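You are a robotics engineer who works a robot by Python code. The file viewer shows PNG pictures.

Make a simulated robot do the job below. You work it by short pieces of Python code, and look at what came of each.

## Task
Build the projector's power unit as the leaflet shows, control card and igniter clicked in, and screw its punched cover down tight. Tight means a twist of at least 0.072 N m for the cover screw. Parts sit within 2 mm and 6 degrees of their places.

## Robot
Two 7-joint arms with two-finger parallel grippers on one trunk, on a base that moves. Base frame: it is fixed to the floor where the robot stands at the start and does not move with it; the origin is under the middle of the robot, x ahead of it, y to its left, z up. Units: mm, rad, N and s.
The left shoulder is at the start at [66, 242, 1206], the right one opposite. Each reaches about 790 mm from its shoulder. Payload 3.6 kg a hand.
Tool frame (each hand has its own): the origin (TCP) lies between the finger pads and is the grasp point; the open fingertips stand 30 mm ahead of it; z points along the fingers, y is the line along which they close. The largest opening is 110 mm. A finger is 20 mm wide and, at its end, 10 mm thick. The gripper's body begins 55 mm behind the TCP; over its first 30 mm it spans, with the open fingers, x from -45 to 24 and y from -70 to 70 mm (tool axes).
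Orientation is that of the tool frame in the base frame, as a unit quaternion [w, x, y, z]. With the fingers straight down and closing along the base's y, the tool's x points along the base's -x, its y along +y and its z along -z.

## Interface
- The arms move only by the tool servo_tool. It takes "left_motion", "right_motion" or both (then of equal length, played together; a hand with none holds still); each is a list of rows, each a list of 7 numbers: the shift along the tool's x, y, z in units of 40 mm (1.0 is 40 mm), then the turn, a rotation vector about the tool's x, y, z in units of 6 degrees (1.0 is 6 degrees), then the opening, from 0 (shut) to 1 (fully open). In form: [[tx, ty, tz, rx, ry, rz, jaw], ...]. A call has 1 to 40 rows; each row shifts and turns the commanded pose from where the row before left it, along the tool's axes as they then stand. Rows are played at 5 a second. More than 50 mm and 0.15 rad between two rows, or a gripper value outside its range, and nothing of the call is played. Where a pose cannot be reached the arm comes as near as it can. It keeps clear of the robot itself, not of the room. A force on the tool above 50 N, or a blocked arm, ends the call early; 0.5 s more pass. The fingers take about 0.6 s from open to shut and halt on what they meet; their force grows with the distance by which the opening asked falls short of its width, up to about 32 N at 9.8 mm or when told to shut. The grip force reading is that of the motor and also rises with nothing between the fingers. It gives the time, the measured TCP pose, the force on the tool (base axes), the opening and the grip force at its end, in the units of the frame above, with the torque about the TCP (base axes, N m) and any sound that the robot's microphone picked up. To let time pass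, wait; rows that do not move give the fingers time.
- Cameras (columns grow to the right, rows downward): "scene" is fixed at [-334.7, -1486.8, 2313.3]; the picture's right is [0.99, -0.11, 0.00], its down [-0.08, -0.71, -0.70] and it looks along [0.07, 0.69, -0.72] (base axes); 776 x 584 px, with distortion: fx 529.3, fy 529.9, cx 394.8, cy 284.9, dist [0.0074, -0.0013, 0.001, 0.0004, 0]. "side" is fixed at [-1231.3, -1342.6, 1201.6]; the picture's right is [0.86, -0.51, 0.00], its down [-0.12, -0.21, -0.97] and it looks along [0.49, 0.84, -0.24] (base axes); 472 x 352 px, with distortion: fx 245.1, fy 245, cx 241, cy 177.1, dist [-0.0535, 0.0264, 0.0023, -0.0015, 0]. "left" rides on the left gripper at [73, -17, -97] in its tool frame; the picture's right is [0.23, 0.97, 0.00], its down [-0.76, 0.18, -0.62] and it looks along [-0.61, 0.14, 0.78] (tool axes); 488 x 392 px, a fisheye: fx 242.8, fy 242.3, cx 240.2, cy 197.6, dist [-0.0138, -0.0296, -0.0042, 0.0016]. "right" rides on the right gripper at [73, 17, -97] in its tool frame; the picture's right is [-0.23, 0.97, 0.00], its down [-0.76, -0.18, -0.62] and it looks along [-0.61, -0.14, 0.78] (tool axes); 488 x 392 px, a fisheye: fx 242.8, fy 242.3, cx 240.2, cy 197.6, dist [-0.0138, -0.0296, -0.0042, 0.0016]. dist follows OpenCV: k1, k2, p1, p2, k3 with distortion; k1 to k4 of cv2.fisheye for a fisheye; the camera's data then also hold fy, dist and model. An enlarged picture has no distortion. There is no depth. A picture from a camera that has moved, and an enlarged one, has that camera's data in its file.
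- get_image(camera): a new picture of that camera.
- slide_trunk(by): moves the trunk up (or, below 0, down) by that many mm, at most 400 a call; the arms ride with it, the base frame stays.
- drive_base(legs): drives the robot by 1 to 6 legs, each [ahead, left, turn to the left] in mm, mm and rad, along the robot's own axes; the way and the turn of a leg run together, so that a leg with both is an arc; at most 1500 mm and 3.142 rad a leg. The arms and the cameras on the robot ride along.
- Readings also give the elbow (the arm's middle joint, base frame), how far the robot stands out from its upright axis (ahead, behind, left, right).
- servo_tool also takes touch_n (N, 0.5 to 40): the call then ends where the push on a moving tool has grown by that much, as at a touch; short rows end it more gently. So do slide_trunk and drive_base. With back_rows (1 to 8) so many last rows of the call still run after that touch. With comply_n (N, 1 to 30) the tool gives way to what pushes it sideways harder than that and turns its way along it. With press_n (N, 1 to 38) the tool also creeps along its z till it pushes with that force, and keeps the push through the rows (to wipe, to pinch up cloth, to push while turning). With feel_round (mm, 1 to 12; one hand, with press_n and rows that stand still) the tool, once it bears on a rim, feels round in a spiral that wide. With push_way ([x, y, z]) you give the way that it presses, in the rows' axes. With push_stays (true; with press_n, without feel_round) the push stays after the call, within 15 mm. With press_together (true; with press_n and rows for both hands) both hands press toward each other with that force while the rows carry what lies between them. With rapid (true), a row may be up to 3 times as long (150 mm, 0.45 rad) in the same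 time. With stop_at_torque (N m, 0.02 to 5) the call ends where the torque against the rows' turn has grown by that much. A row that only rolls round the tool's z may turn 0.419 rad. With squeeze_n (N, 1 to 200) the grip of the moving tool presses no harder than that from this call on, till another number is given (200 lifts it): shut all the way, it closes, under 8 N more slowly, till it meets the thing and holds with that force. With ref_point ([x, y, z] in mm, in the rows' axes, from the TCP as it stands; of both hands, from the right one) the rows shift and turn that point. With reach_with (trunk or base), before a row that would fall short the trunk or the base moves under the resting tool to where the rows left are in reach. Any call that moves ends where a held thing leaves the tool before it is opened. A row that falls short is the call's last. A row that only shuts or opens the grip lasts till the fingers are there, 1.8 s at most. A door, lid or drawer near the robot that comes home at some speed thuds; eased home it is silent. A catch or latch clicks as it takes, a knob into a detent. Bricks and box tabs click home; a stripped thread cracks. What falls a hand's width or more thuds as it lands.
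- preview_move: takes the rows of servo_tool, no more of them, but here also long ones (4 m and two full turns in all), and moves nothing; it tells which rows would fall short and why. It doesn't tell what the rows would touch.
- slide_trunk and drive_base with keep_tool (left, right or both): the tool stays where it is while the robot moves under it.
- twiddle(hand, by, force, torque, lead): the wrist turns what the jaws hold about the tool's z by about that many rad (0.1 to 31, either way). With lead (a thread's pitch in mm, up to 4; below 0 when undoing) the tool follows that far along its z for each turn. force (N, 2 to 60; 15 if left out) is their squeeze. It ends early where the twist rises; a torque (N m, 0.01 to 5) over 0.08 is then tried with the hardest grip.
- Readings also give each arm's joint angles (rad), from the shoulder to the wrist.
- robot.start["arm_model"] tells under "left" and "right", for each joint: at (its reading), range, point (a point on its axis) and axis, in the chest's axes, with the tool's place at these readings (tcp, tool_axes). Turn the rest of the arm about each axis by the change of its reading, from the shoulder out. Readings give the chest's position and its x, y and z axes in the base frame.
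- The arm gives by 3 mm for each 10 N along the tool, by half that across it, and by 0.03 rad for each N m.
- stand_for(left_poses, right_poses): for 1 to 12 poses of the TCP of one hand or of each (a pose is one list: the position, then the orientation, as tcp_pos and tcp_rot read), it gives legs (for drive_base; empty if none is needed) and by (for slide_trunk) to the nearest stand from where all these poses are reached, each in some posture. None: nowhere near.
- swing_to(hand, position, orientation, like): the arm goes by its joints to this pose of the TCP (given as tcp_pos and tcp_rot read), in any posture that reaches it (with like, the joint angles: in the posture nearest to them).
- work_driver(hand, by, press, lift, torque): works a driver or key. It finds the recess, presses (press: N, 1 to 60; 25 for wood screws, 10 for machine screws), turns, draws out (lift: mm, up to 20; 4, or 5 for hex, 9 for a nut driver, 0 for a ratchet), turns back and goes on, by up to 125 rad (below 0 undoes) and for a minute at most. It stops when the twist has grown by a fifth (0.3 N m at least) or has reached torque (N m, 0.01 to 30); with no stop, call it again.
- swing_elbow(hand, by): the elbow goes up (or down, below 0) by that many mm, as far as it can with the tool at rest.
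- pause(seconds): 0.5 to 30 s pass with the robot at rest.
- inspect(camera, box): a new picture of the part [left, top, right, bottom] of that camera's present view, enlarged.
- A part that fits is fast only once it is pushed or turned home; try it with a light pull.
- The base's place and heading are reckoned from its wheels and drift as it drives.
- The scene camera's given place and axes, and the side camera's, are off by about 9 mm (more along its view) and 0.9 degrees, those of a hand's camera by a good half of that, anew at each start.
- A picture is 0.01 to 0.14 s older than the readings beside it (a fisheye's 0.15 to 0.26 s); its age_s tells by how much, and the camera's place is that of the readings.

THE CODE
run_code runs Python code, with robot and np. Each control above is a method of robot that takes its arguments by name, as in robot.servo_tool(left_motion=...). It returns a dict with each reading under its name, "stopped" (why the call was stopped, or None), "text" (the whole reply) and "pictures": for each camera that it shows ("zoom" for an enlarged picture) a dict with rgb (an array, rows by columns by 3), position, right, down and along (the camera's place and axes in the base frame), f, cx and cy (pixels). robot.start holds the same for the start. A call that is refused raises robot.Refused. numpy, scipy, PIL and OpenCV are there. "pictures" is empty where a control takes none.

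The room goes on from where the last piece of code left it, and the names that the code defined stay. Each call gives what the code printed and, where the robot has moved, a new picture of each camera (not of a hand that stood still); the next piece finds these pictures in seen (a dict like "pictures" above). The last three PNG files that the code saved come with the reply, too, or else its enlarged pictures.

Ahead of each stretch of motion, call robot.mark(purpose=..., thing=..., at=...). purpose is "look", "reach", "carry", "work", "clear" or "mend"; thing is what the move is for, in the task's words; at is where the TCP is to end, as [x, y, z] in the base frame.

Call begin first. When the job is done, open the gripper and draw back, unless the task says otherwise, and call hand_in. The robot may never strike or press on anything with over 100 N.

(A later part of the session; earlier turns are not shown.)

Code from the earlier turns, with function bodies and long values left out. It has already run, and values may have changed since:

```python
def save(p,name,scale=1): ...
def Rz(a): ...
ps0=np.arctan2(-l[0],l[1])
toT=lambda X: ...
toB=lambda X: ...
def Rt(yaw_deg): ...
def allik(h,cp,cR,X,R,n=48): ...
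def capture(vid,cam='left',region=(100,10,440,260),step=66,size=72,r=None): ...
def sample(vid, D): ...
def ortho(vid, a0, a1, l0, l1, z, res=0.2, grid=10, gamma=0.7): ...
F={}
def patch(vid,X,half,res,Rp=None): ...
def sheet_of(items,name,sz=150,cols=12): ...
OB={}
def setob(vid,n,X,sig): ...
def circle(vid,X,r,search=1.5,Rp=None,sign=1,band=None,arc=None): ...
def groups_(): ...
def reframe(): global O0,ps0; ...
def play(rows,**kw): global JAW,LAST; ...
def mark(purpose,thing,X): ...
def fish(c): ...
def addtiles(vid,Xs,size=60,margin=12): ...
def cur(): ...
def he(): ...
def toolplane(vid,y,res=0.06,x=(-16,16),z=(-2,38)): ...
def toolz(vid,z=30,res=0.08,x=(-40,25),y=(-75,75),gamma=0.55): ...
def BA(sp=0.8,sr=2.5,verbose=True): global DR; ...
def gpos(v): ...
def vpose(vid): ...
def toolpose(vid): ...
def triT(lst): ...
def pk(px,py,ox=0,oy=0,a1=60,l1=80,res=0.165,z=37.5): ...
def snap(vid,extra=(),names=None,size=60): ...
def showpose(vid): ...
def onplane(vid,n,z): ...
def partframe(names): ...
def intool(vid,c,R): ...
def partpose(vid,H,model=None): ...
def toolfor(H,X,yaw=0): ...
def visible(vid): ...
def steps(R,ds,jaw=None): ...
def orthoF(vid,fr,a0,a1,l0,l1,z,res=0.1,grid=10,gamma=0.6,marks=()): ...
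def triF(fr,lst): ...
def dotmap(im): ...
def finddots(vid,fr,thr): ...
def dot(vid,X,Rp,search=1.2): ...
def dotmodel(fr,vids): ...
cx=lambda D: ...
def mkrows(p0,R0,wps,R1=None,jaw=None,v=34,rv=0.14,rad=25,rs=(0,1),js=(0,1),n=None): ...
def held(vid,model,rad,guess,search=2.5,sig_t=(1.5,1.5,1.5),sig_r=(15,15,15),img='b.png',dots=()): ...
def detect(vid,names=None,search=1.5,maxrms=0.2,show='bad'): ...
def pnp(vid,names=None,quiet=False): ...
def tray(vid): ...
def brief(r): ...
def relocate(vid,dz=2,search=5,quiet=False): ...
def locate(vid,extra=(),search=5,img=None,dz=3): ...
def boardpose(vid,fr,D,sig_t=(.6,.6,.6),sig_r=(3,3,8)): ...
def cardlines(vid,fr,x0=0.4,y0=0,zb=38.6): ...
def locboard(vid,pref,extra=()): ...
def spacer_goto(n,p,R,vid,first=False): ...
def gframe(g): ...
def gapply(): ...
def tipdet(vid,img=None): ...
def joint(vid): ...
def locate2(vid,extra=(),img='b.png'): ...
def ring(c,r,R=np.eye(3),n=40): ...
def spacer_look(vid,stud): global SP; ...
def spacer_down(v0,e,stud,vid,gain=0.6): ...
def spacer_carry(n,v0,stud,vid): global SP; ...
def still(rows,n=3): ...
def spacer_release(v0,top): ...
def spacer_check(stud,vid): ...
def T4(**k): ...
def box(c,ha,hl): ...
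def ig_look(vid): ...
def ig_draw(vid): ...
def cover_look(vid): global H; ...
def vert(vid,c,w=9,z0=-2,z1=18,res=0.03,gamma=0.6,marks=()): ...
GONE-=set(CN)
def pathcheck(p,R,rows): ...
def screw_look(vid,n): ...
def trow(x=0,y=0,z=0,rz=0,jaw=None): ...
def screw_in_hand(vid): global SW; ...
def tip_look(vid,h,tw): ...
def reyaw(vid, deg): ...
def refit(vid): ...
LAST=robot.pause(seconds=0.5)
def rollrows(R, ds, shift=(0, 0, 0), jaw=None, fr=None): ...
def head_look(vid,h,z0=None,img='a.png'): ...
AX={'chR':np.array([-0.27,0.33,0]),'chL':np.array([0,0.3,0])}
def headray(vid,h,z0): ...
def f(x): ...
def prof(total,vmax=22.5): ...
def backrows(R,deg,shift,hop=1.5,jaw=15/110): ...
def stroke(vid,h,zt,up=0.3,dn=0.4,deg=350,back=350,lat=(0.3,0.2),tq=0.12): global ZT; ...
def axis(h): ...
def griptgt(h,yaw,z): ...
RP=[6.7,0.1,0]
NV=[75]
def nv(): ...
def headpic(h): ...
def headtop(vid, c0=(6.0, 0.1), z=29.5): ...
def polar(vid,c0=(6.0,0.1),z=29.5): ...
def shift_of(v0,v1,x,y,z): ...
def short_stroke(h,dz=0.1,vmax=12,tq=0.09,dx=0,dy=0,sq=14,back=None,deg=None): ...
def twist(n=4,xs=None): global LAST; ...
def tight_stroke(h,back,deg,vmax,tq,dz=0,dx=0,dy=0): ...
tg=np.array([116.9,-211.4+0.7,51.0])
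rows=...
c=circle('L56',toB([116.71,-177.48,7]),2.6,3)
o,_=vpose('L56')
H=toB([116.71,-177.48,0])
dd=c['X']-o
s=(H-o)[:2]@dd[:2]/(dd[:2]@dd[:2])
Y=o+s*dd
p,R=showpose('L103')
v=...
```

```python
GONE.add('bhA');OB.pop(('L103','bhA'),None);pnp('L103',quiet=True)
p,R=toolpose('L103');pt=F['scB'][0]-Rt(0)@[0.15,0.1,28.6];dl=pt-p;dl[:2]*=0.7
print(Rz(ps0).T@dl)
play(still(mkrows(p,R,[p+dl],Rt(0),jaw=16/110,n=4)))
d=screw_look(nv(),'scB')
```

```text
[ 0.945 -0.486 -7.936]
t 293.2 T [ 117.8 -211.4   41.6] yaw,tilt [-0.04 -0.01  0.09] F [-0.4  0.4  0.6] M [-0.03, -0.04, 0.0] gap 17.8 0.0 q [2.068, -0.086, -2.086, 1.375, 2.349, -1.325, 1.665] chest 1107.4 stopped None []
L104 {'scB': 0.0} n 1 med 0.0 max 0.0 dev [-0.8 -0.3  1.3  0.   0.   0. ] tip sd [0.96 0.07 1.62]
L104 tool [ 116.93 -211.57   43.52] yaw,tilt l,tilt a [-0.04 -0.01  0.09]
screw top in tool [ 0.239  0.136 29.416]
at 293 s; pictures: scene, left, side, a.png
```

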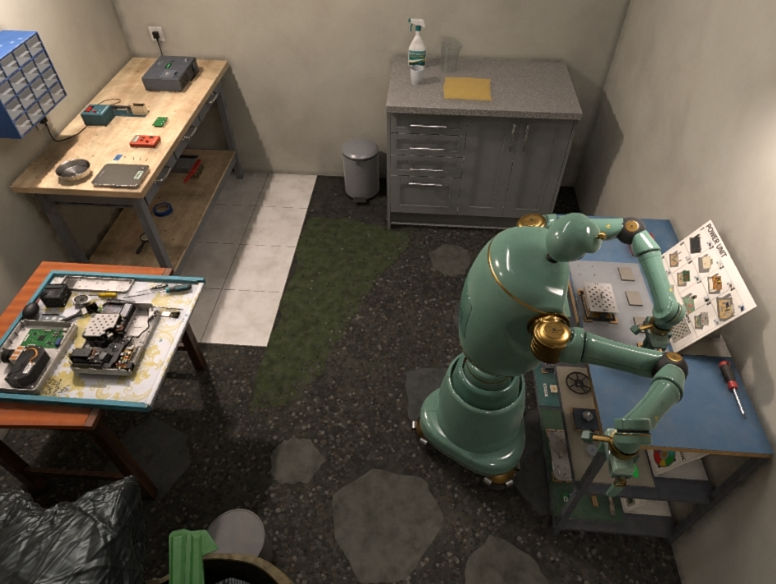

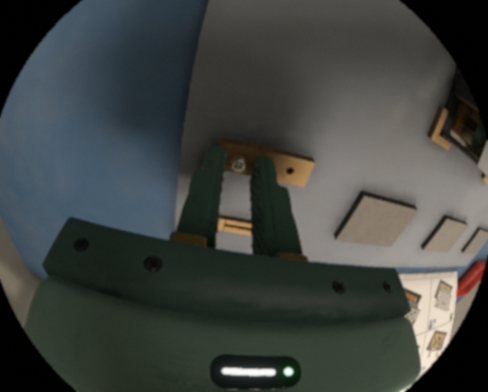

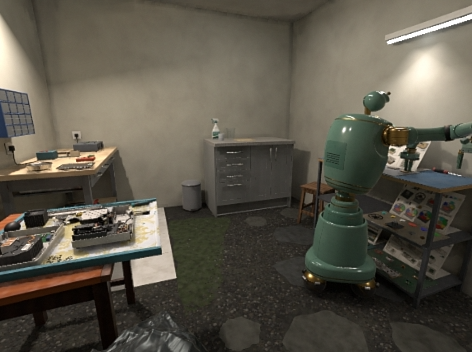

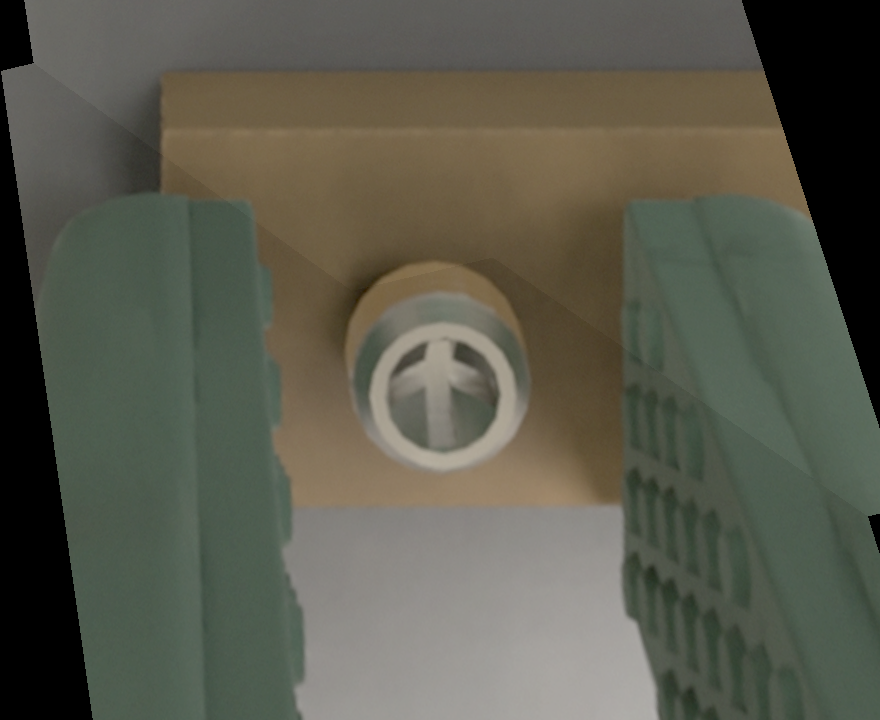

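```python
addtiles('L104',[F['bhA'][0]]);detect('L104',['bhA','scB'],search=2);pnp('L104');detect('L104',['bhA','scB'],search=1);pnp('L104')
p,R=showpose('L104');d=R.T@(F['scB'][0]-p);print(d,circle('L104',F['scB'][0],2.8,1)['r'])
dz=float(np.clip(d[2]-0.25-28.4,0,1.2));print(dz)
play([trow(z=dz)]+[trow(jaw=0)]*4,squeeze_n=24)
if 7<LAST['left_finger_gap']<9:
    mark('carry','second cover screw',toB([0,64.8,92]))
    play(still([trow(z=-3),trow(z=-6),trow(z=-7),trow(z=-4)]))
    GONE.add('scB');v=nv();p,R=cur();snap(v,[p+R@[0,0,28.4]],names=['twL']);SW=np.array([0.2,0.1,28.4]);screw_in_hand(v)
    save(toolz(v,z=28.4,x=(-16,20),y=(-22,22),res=0.05),'a.png')
```

```text
L104 {'bhA': 0.03, 'scB': 0.03} n 2 med 0.03 max 0.03 dev [-1.1 -0.6  1.9 -0.5 -0.2 15.1] tip sd [0.24 0.08 0.39]
L104 {'bhA': 0.03, 'scB': 0.04} n 2 med 0.03 max 0.04 dev [-1.1 -0.6  1.9 -0.5 -0.2 15. ] tip sd [0.25 0.08 0.4 ]
L104 tool [ 116.67 -211.9    44.11] yaw,tilt l,tilt a [-0.73  0.07  0.61]
[-0.065  0.196 30.01 ] 2.8622694412830474
1.2
t 294.6 T [ 117.8 -211.6   41.3] yaw,tilt [-0.03 -0.06  0.18] F [1.4 1.3 1.6] M [0.01, -0.07, -0.01] gap 7.9 25.0 q [2.068, -0.087, -2.087, 1.374, 2.347, -1.325, 1.667] chest 1107.4 stopped None []
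t 296.1 T [ 118.4 -210.7   59.1] yaw,tilt [-0.09  0.06  0.08] F [-0.  -0.4  0.1] M [0.0, 0.03, 0.01] gap 7.9 24.8 q [2.101, -0.077, -2.065, 1.379, 2.386, -1.36, 1.669] chest 1107.4 stopped None []
screw top in tool [ 0.822  0.026 28.4  ] 2.85 0.07
at 296 s; pictures: scene, left, side, a.png
```

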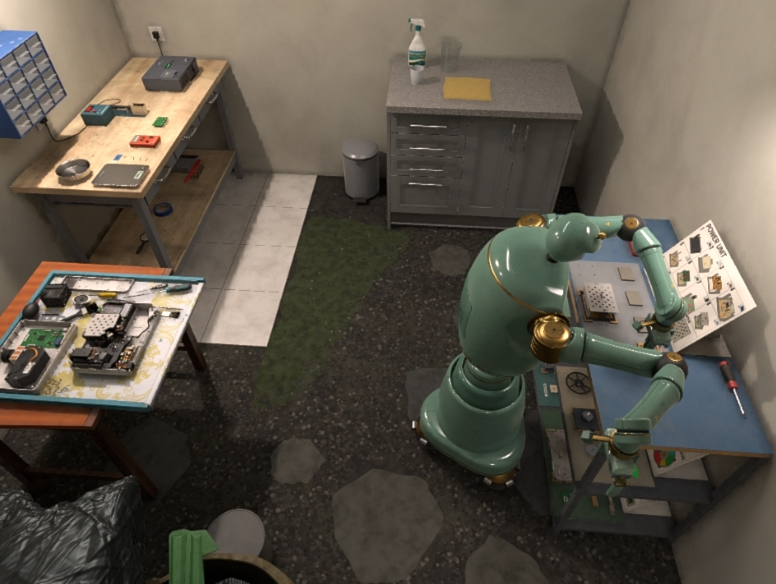

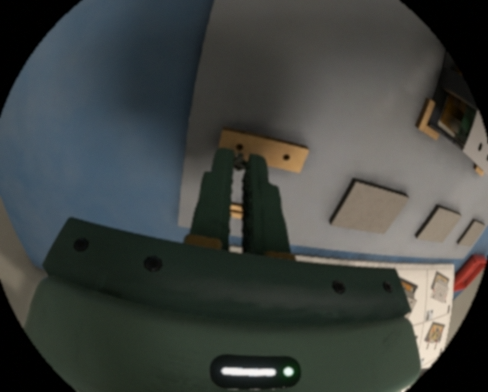

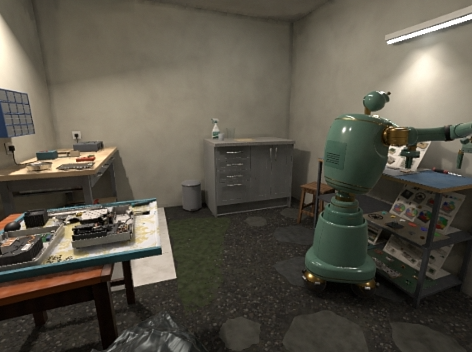

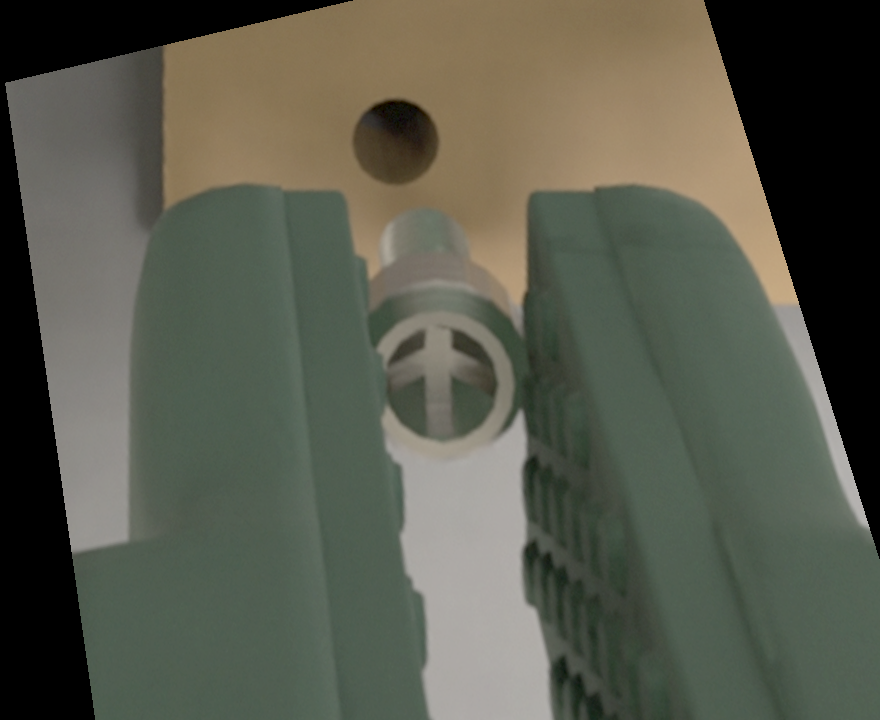

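```python
p,R=cur()
tgt=np.array([0.6,64.8+0.6,103.5])
for yaw in (40,):
    rows=mkrows(p,R,[toB([100,-165,124]),toB([tgt[0]+8,tgt[1]-14,126]),toB(tgt)],Rt(yaw),jaw=0,v=30,rad=[40,16])
    pv=robot.preview_move(left_motion=rows+[trow(rz=d) for d in prof(350)])
    print(yaw,len(rows),pv['text'])
    print(robot.preview_move(left_motion=rows+[trow(rz=-15)]).get('text'))
```

```text
40 14 every row is in reach
every row is in reach
at 296 s; pictures: scene, side
```

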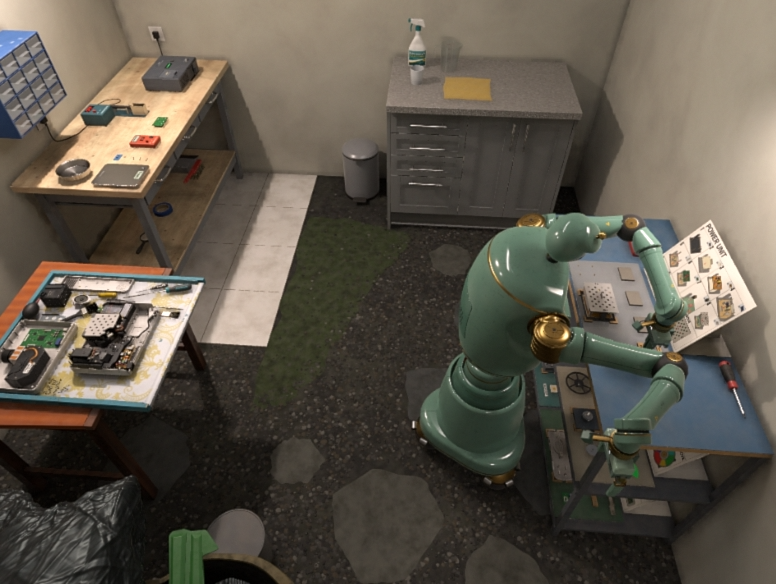

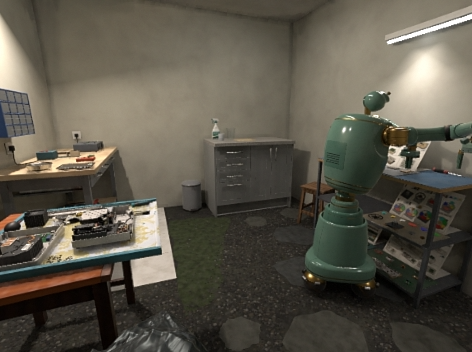

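```python
mark('carry','second cover screw',toB(tgt))
play(still(rows))
SW=np.array([0.3,0.15,29.3])
p,R=tip_look(nv(),'chL','twL');v='L%d'%(NV[0]-1)
addtiles(v,[F['chL'][0],F['chL'][0]+Rz(ps0)@[-9,0,0]],size=44,margin=14)
print('hole in tool',R.T@(F['chL'][0]-p))
save(toolz(v,z=43,x=(-14,18),y=(-14,14),res=0.035),'a.png')
save(orthoF(v,(toB([0,0,0]),Rz(ps0)),-14,8,56,74,55.2,res=0.03,grid=2),'b.png')
```

```text
t 299.6 T [ -0.6  65.8 104.6] yaw,tilt [40.07  0.19 -0.37] F [-0.2 -0.1  1.4] M [-0.02, -0.03, -0.01] gap 7.9 24.5 q [2.442, 0.918, -2.222, 2.361, 2.183, -1.452, 2.402] chest 1106.7 stopped None []
L106 joint {} n 29 [0, 29] med 0.02 max 1.8 {'tray': array([-0.19,  0.14,  0.09]), 'cv': array([-0.03, -0.28, -2.51])} sd [0.3  0.3  3.5  0.29 0.29 2.53]
L106 tool [ -0.16  64.69 106.42] yaw,tilt l,tilt a [40.15  0.09 -0.4 ]
screw top in tool [ 0.355  0.132 29.3  ] 2.86 0.08
top [-0.57 64.36 77.12] tip [-0.59 64.27 63.32] hole [ 0.14 64.53 55.2 ] tower [-0.2  64.95 54.  ]
hole in tool [-0.415 -0.096 51.216]
at 300 s; pictures: scene, left, side, a.png, b.png
```

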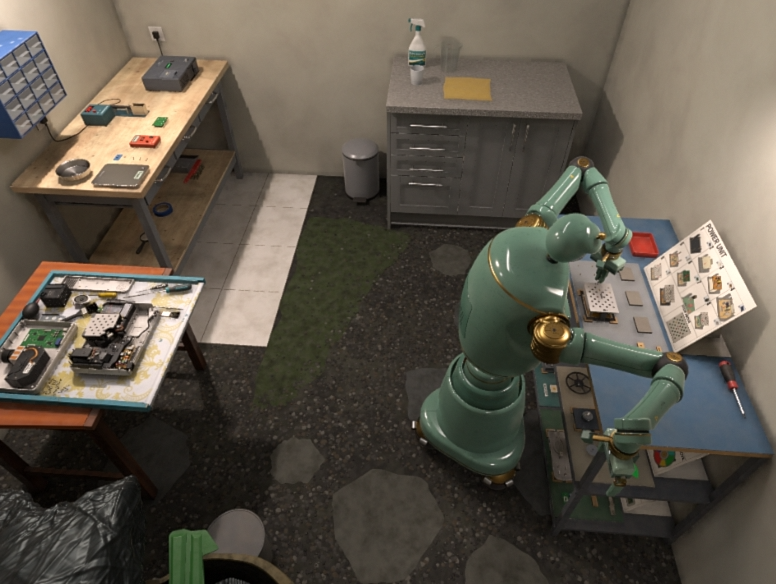

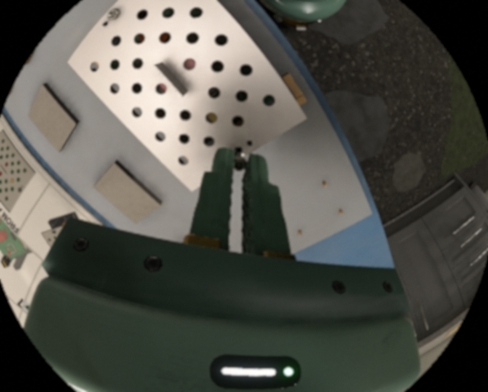

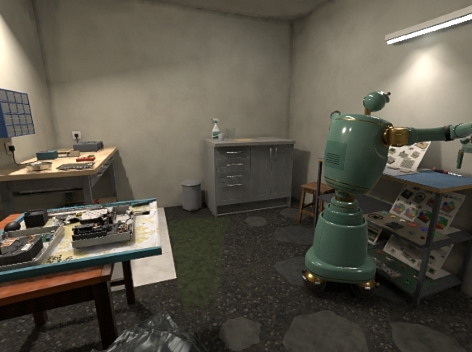

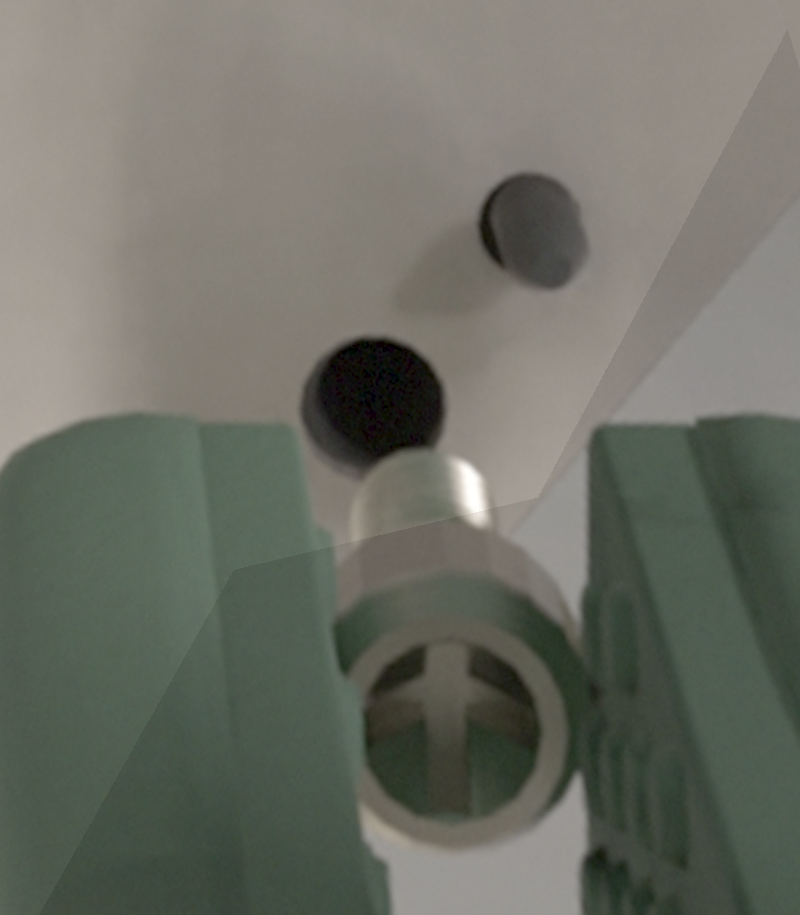

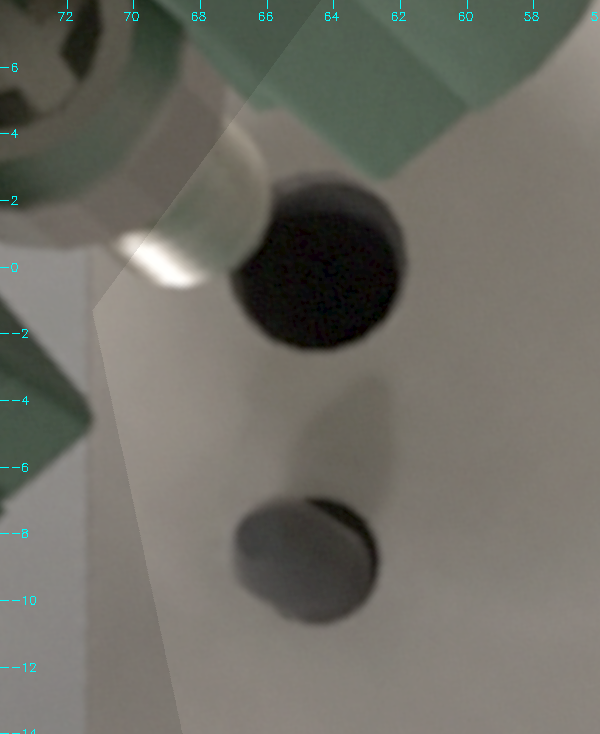

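```python
TIP=np.array([0.15,0.77,43.0])
p,R=cur()
play(still(steps(R,[[0.2,-0.03,-2.5],[0.1,0,-2.5],[0.05,0,-1.9]])))
def tip_look2():
    v=nv();p,R=tip_look(v,'chL','twL');print('TIP',toT(p+R@TIP).round(2),'rel hole',(Rz(ps0).T@(p+R@TIP-F['chL'][0])).round(2))
    save(toolz(v,z=43,x=(-14,14),y=(-14,14),res=0.035),'a.png');return p,R
GONE.add('chR');p,R=tip_look2()
```

```text
t 300.9 T [ 0.2 65.4 98.2] yaw,tilt [40.04  0.17 -0.26] F [ 0.   0.5 -0.1] M [0.0, 0.02, -0.02] gap 7.9 24.6 q [2.421, 0.911, -2.225, 2.361, 2.154, -1.436, 2.407] chest 1106.7 stopped None []
L107 joint {} n 28 [0, 28] med 0.02 max 0.05 {'tray': array([-0.19,  0.14,  0.09]), 'cv': array([ 0.01, -0.22, -3.38])} sd [0.3  0.3  3.5  0.29 0.3  2.39]
L107 tool [ 0.2  63.53 99.42] yaw,tilt l,tilt a [40.07  0.09 -0.31]
screw top in tool [ 0.358  0.13  29.3  ] 2.85 0.08
top [-0.2  63.24 70.12] tip [-0.22 63.16 56.32] hole [ 0.23 64.6  55.2 ] tower [-0.2  64.95 54.  ]
TIP [-0.47 63.79 56.42] rel hole [-0.7  -0.81  1.22]
at 301 s; pictures: scene, left, side, a.png
```

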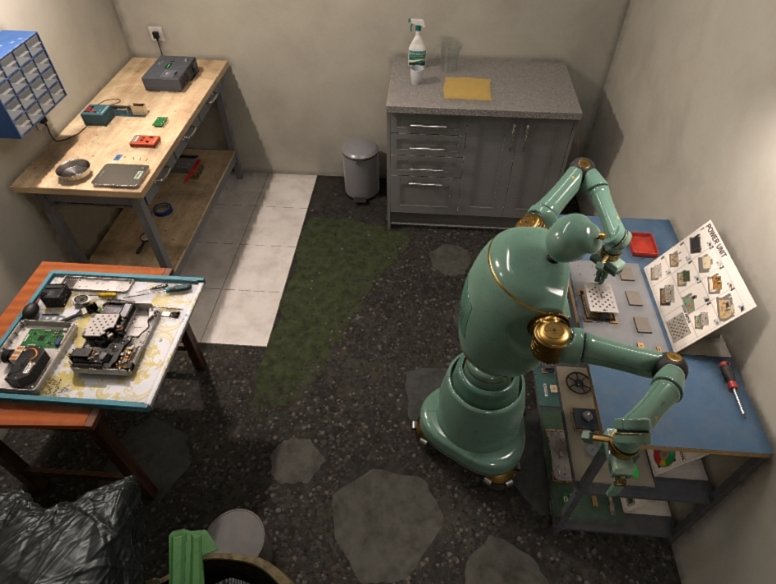

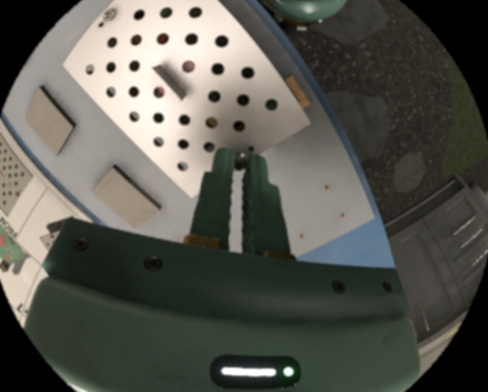

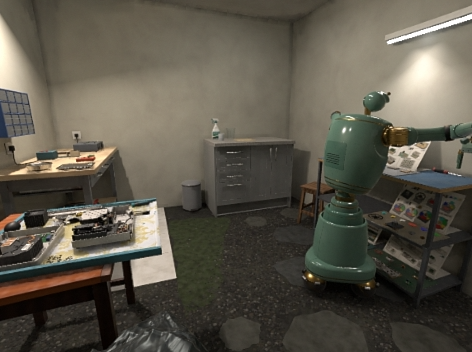

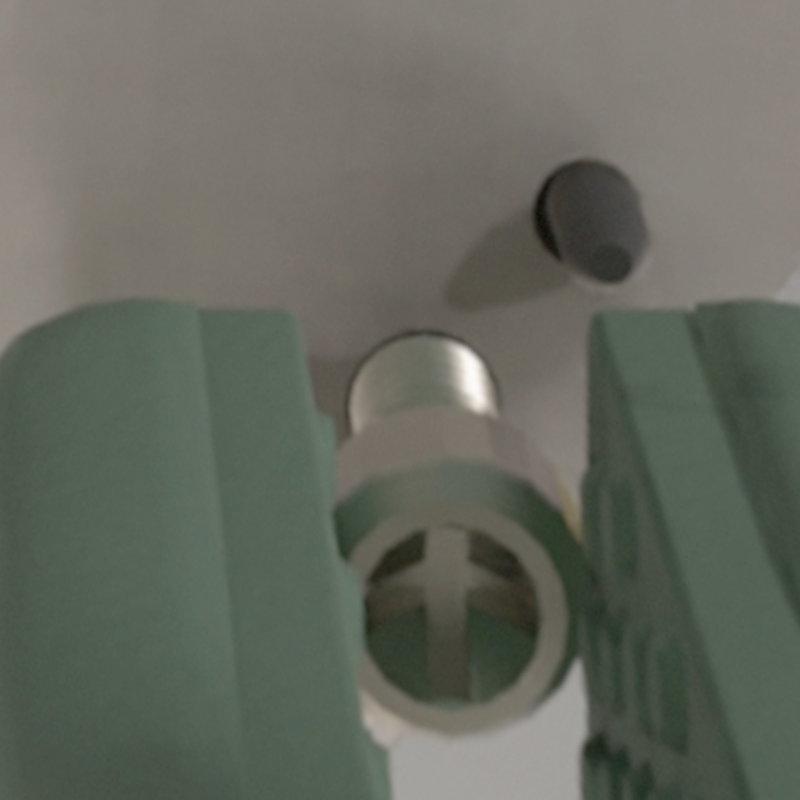

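```python
p,R=cur()
play(still(steps(R,[[0.25,0.45,-0.3],[0.15,0.25,-0.4],[0,0,-0.6],[0,0,-0.8],[0,0,-0.9],[0,0,-1],[0,0,-1],[0,0,-1],[0,0,-1],[0,0,-0.8]])),touch_n=4.5,back_rows=3)
print(LAST.get('left_mean force'))
p,R=tip_look2()
```

```text
t 303.7 T [ 1.6 65.4 90.5] yaw,tilt [40.03  0.13 -0.26] F [1.2 2.4 0.8] M [0.06, -0.04, 0.01] gap 7.7 24.6 q [2.4, 0.915, -2.232, 2.363, 2.121, -1.426, 2.409] chest 1106.7 stopped None []
[0.87, 0.59, 0.72]
L108 joint {} n 28 [0, 28] med 0.02 max 0.11 {'tray': array([-0.19,  0.14,  0.09]), 'cv': array([ 0.05, -0.26, -4.28])} sd [0.3  0.3  3.5  0.29 0.3  2.39]
L108 tool [ 0.74 65.29 91.94] yaw,tilt l,tilt a [40.05  0.05 -0.31]
screw top in tool [ 0.329  0.165 29.3  ] 2.85 0.04
top [ 0.36 65.05 62.64] tip [ 0.34 64.97 48.84] hole [ 0.32 64.56 55.2 ] tower [-0.2  64.95 54.  ]
TIP [ 0.09 65.55 48.94] rel hole [-0.23  1.   -6.26]
at 304 s; pictures: scene, left, side, a.png
```

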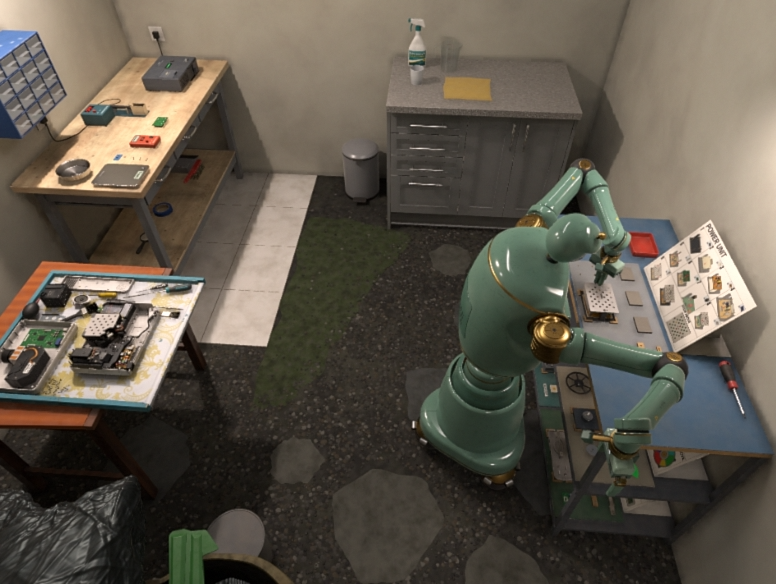

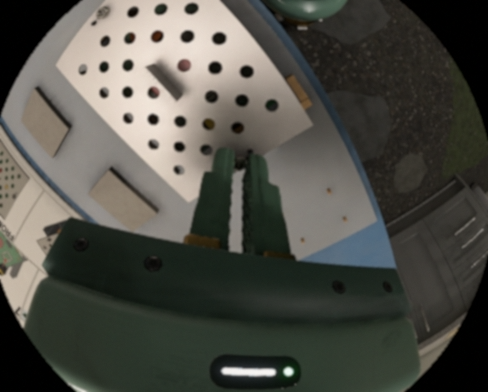

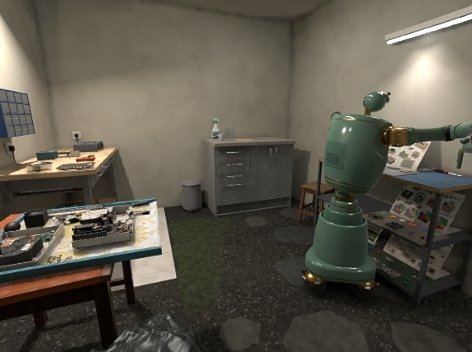

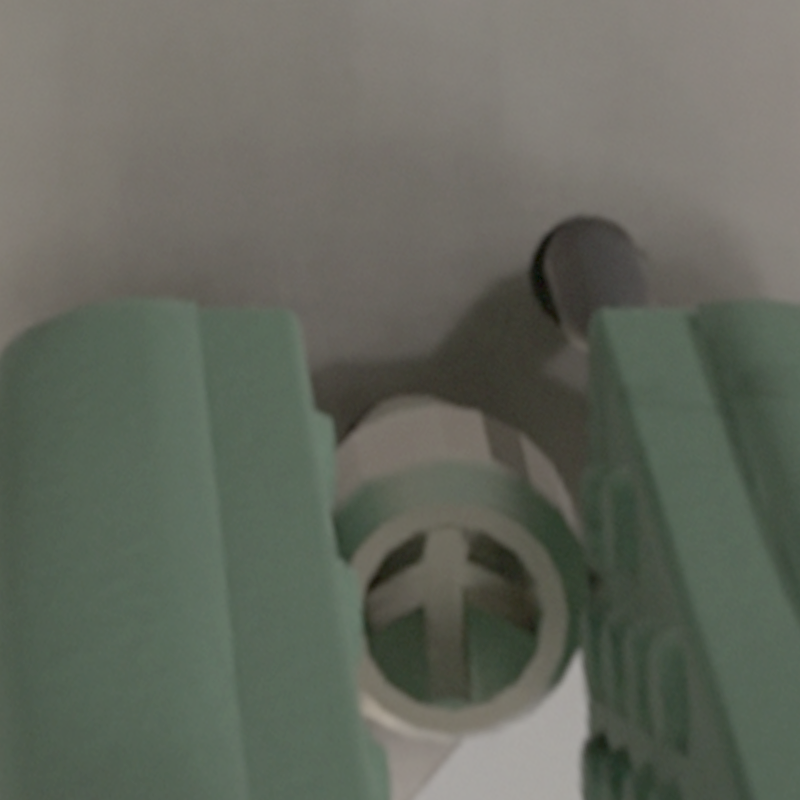

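```python
AX['chL']=np.array([-0.44,0.42,0])
mark('work','second cover screw',toB([0,65,91]))
p,R=cur()
rows=rollrows(R,prof(350),(-0.2,-0.1,-0.3));rows[0][2]+=0.4/40;rows[1][2]+=0.3/40
play(still(rows),stop_at_torque=0.12)
print(LAST.get('left_mean force'))
ZT=62.3
if LAST['stopped'] is None: p,R,zt=head_look(nv(),'chL')
```

```text
t 308.2 T [ 2. 67. 91.] yaw,tilt [49.52 -0.27  0.18] F [-1.8  4.4  2.6] M [0.12, 0.03, -0.03] gap 7.7 24.9 q [1.19, 0.888, -0.862, 2.365, 2.513, -2.611, -3.033] chest 1107.1 stopped None []
[-0.47, 3.81, 2.01]
L109 joint {} n 28 [0, 28] med 0.03 max 0.05 {'tray': array([-0.19,  0.14,  0.09]), 'cv': array([ 0.11, -0.21, -4.62])} sd [0.3  0.3  3.5  0.3  0.3  2.31]
L109 tool [ 0.58 65.15 91.19] yaw,tilt l,tilt a [49.51 -0.29  0.11]
axis in tool [ 0.66  0.47 35.99] head top if on axis [ 0.26 64.87 62.41] miss 0.33 in tool [ 0.56  0.13 28.78] r,rms 2.83 0.07
at 308 s; pictures: scene, left, side, a.png
```

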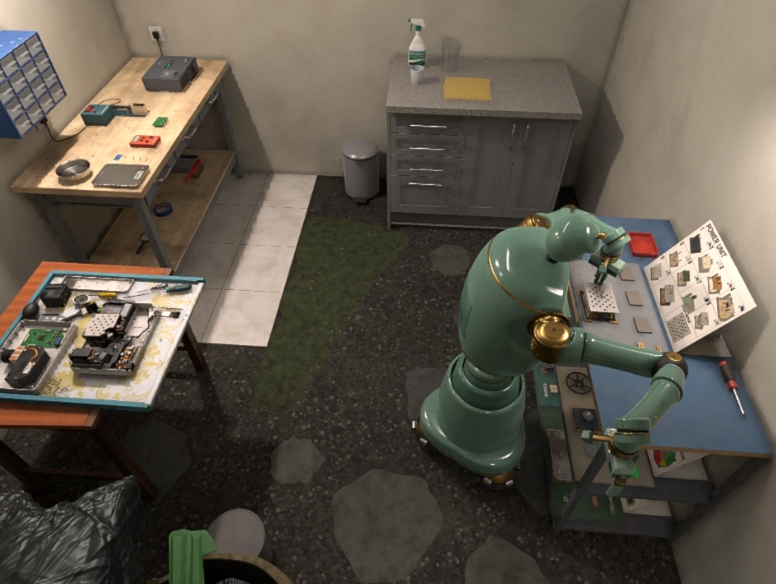

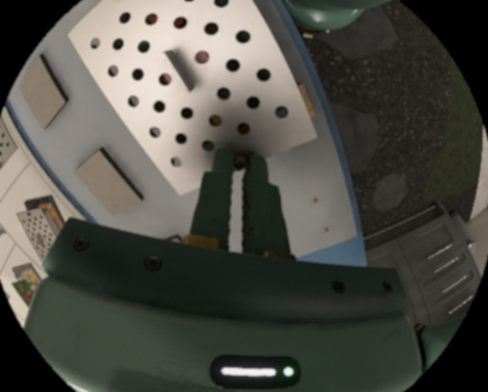

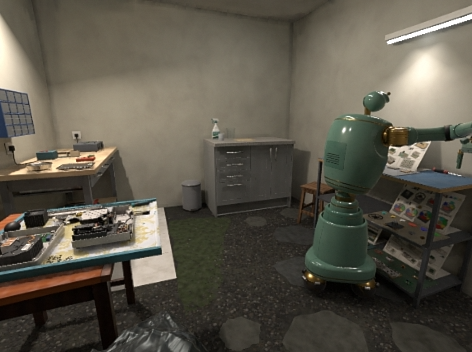

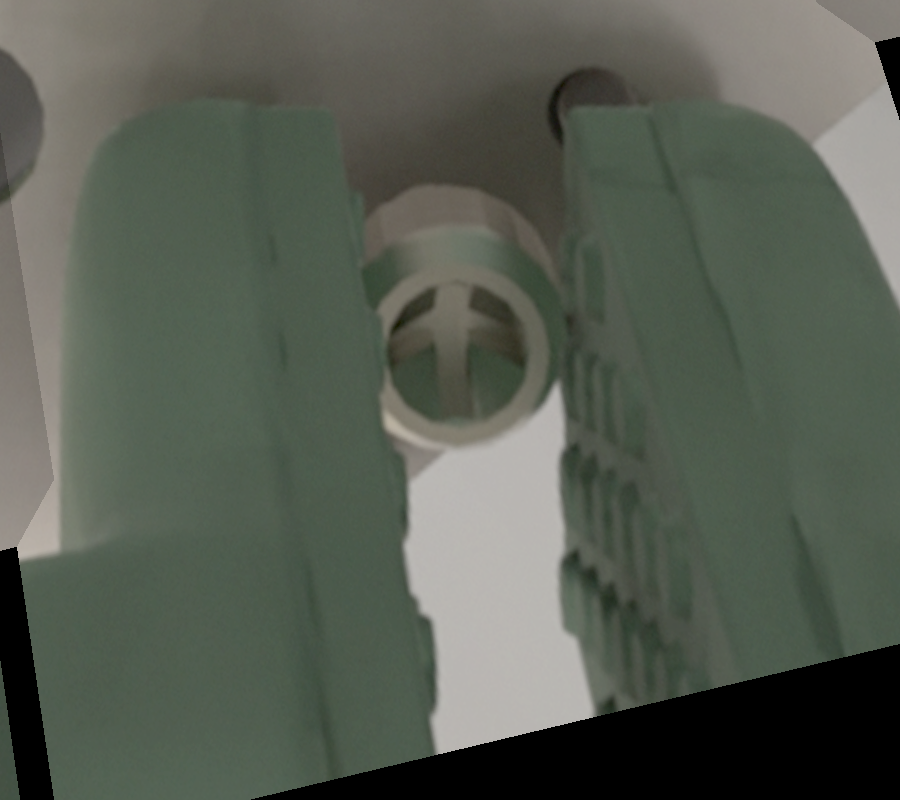

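```python
p,R=cur()
play(still([trow(jaw=14/110)]+backrows(R,353,(-0.1,0.1,0.9),hop=1.0,jaw=14/110),2),squeeze_n=12)
ZT=62.4;p,R,zt=head_look(nv(),'chL',img='b.png')
A=R.T@(axis('chL')-p);z=toT(p)[2]
if 61.9<zt<62.9 and np.hypot(A[0],A[1])<1.6 and 90.9<z<92.5:
    play([trow(x=0.4*A[0],y=0.4*(A[1]-0.3),z=float(np.clip(z-91.55,0,1)),jaw=0)]+[trow(jaw=0)]*3,squeeze_n=12)
    if 7<LAST['left_finger_gap']<9.5:
        p,R=cur();play(still(rollrows(R,prof(345),(0,0.2,-0.5))),stop_at_torque=0.12);print(LAST.get('left_mean force'))
        ZT=61.6
        if LAST['stopped'] is None: p,R,zt=head_look(nv(),'chL')
```

```text
t 314.0 T [ 1.4 66.5 90.4] yaw,tilt [43.16  0.04 -0.24] F [0.3 0.5 0.4] M [0.0, 0.03, 0.0] gap 14.1 0.0 q [2.061, 1.007, -1.848, 2.36, 2.154, -1.717, 2.606] chest 1107.0 stopped None []
L110 joint {} n 27 [0, 27] med 0.02 max 0.11 {'tray': array([-0.19,  0.14,  0.09]), 'cv': array([ 0.17, -0.17, -2.51])} sd [0.3  0.3  3.5  0.3  0.3  2.51]
L110 tool [ 0.68 64.44 91.43] yaw,tilt l,tilt a [43.05 -0.   -0.24]
axis in tool [ 0.04  1.12 36.23] head top if on axis [ 0.15 64.89 62.45] miss 0.32 in tool [-0.    0.78 28.98] r,rms 2.83 0.06
t 315.4 T [ 0.3 66.9 89.9] yaw,tilt [43.07 -0.12 -0.21] F [-2.6  0.6  1.5] M [0.0, 0.05, 0.0] gap 7.6 23.4 q [2.061, 1.011, -1.848, 2.365, 2.152, -1.717, 2.609] chest 1107.0 stopped None []
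t 320.4 T [ 0.7 66.4 89.6] yaw,tilt [58.14 -0.08 -0.05] F [ 1.1  1.3 -0.5] M [0.07, 0.0, 0.0] gap 7.6 23.9 q [1.227, 0.906, -0.906, 2.367, 2.468, -2.534, -2.937] chest 1106.9 stopped None []
[0.48, 1.34, 0.02]
L111 joint {} n 26 [0, 26] med 0.03 max 0.06 {'tray': array([-0.19,  0.14,  0.09]), 'cv': array([ 0.2 , -0.14, -0.91])} sd [0.3  0.3  3.5  0.29 0.29 2.41]
L111 tool [ 0.05 64.7  90.82] yaw,tilt l,tilt a [58.06 -0.04 -0.14]
axis in tool [-0.27  0.47 35.62] head top if on axis [ 0.22 64.94 63.49] miss 0.43 in tool [-0.34  0.03 27.33] r,rms 2.6 0.37
at 320 s; pictures: scene, left, side, b.png, a.png
```

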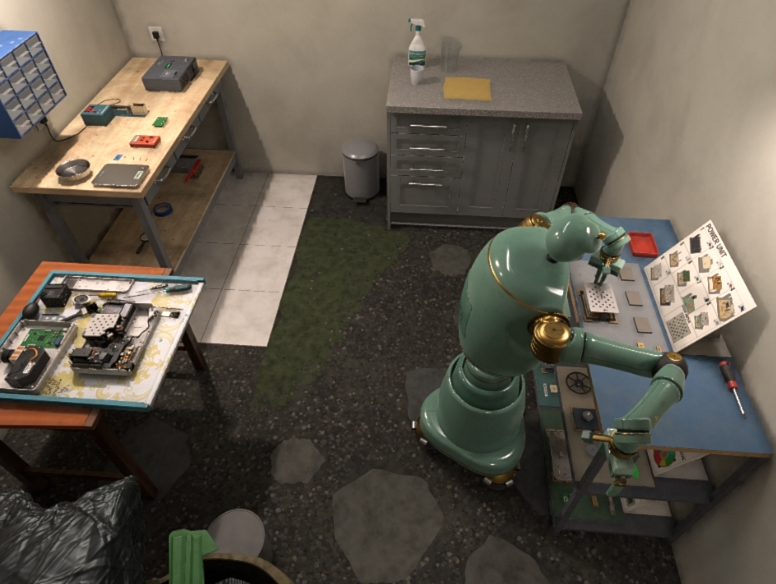

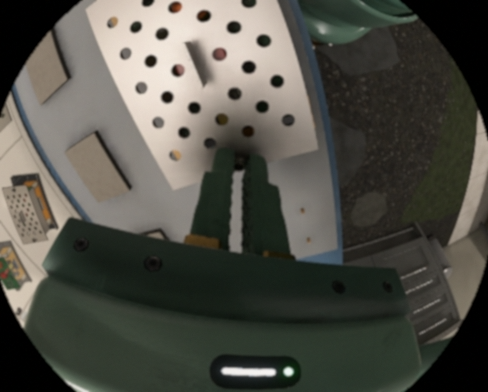

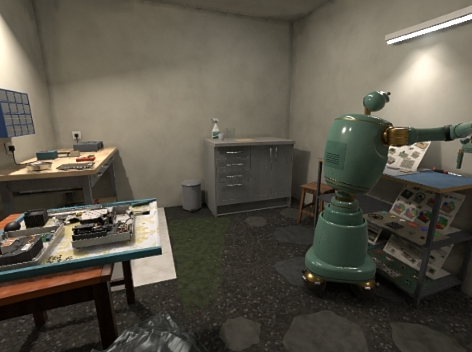

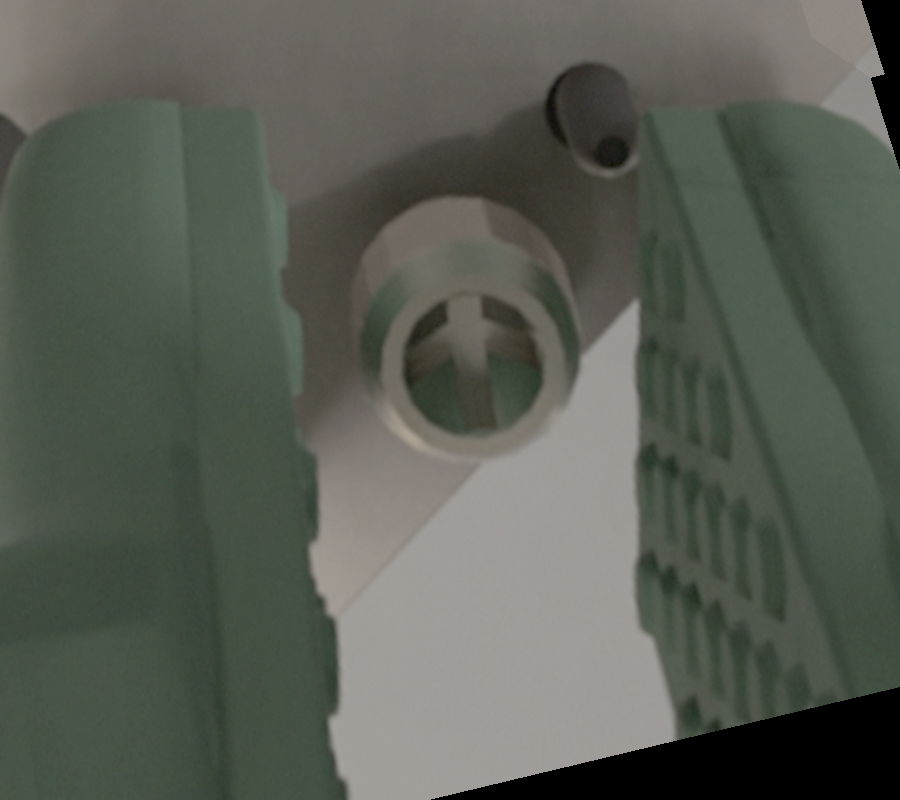

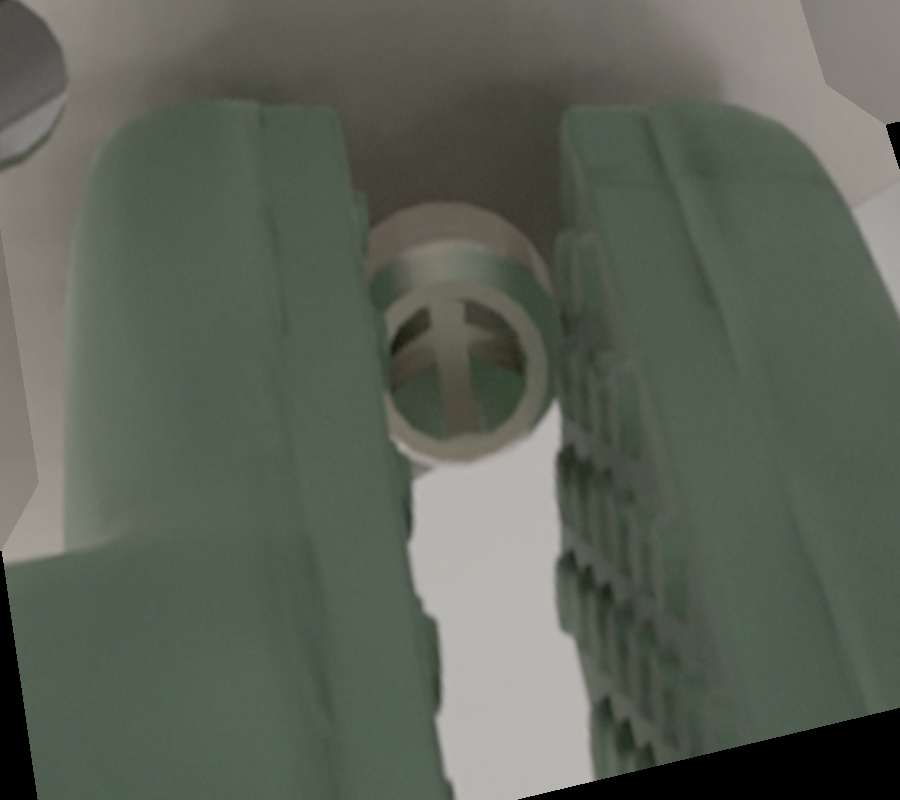

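```python
AX['chL']=np.array([-0.2,0.23,0])
p,R=cur()
play(still([trow(jaw=14/110)]+backrows(R,345,(-0.2,0.0,0.45),hop=1.0,jaw=14/110),2),squeeze_n=12)
ZT=61.6;p,R,zt=head_look(nv(),'chL',img='b.png')
A=R.T@(axis('chL')-p);z=toT(p)[2]
if np.hypot(A[0],A[1])<1.6 and 90.6<z<92.3:
    play([trow(x=0.4*A[0],y=0.4*(A[1]-0.1),z=float(np.clip(z-91.2,-0.4,1)),jaw=0)]+[trow(jaw=0)]*3,squeeze_n=12)
    if 7<LAST['left_finger_gap']<9.5:
        p,R=cur();play(still(rollrows(R,prof(233),(0,0.0,-0.5))),stop_at_torque=0.12);print(LAST.get('left_mean force'))
        ZT=61.1
        if LAST['stopped'] is None: p,R,zt=head_look(nv(),'chL')
```

```text
t 325.2 T [ 1.  65.  92.3] yaw,tilt [43.14 -0.03 -0.15] F [-0.8 -1.  -0.2] M [0.01, 0.02, 0.02] gap 13.5 0.1 q [2.101, 1.002, -1.885, 2.365, 2.157, -1.695, 2.599] chest 1105.3 stopped None []
L112 joint {} n 26 [0, 26] med 0.03 max 0.04 {'tray': array([-0.19,  0.14,  0.09]), 'cv': array([ 0.26, -0.15, -0.16])} sd [0.3  0.3  3.5  0.3  0.29 2.32]
L112 tool [ 0.   64.26 93.17] yaw,tilt l,tilt a [43.09 -0.06 -0.17]
axis in tool [-0.54  0.53 37.96] head top if on axis [ 0.08 64.89 61.76] miss 0.01 in tool [-0.53  0.5  31.4 ] r,rms 2.84 0.04
at 325 s; pictures: scene, left, side, b.png
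```

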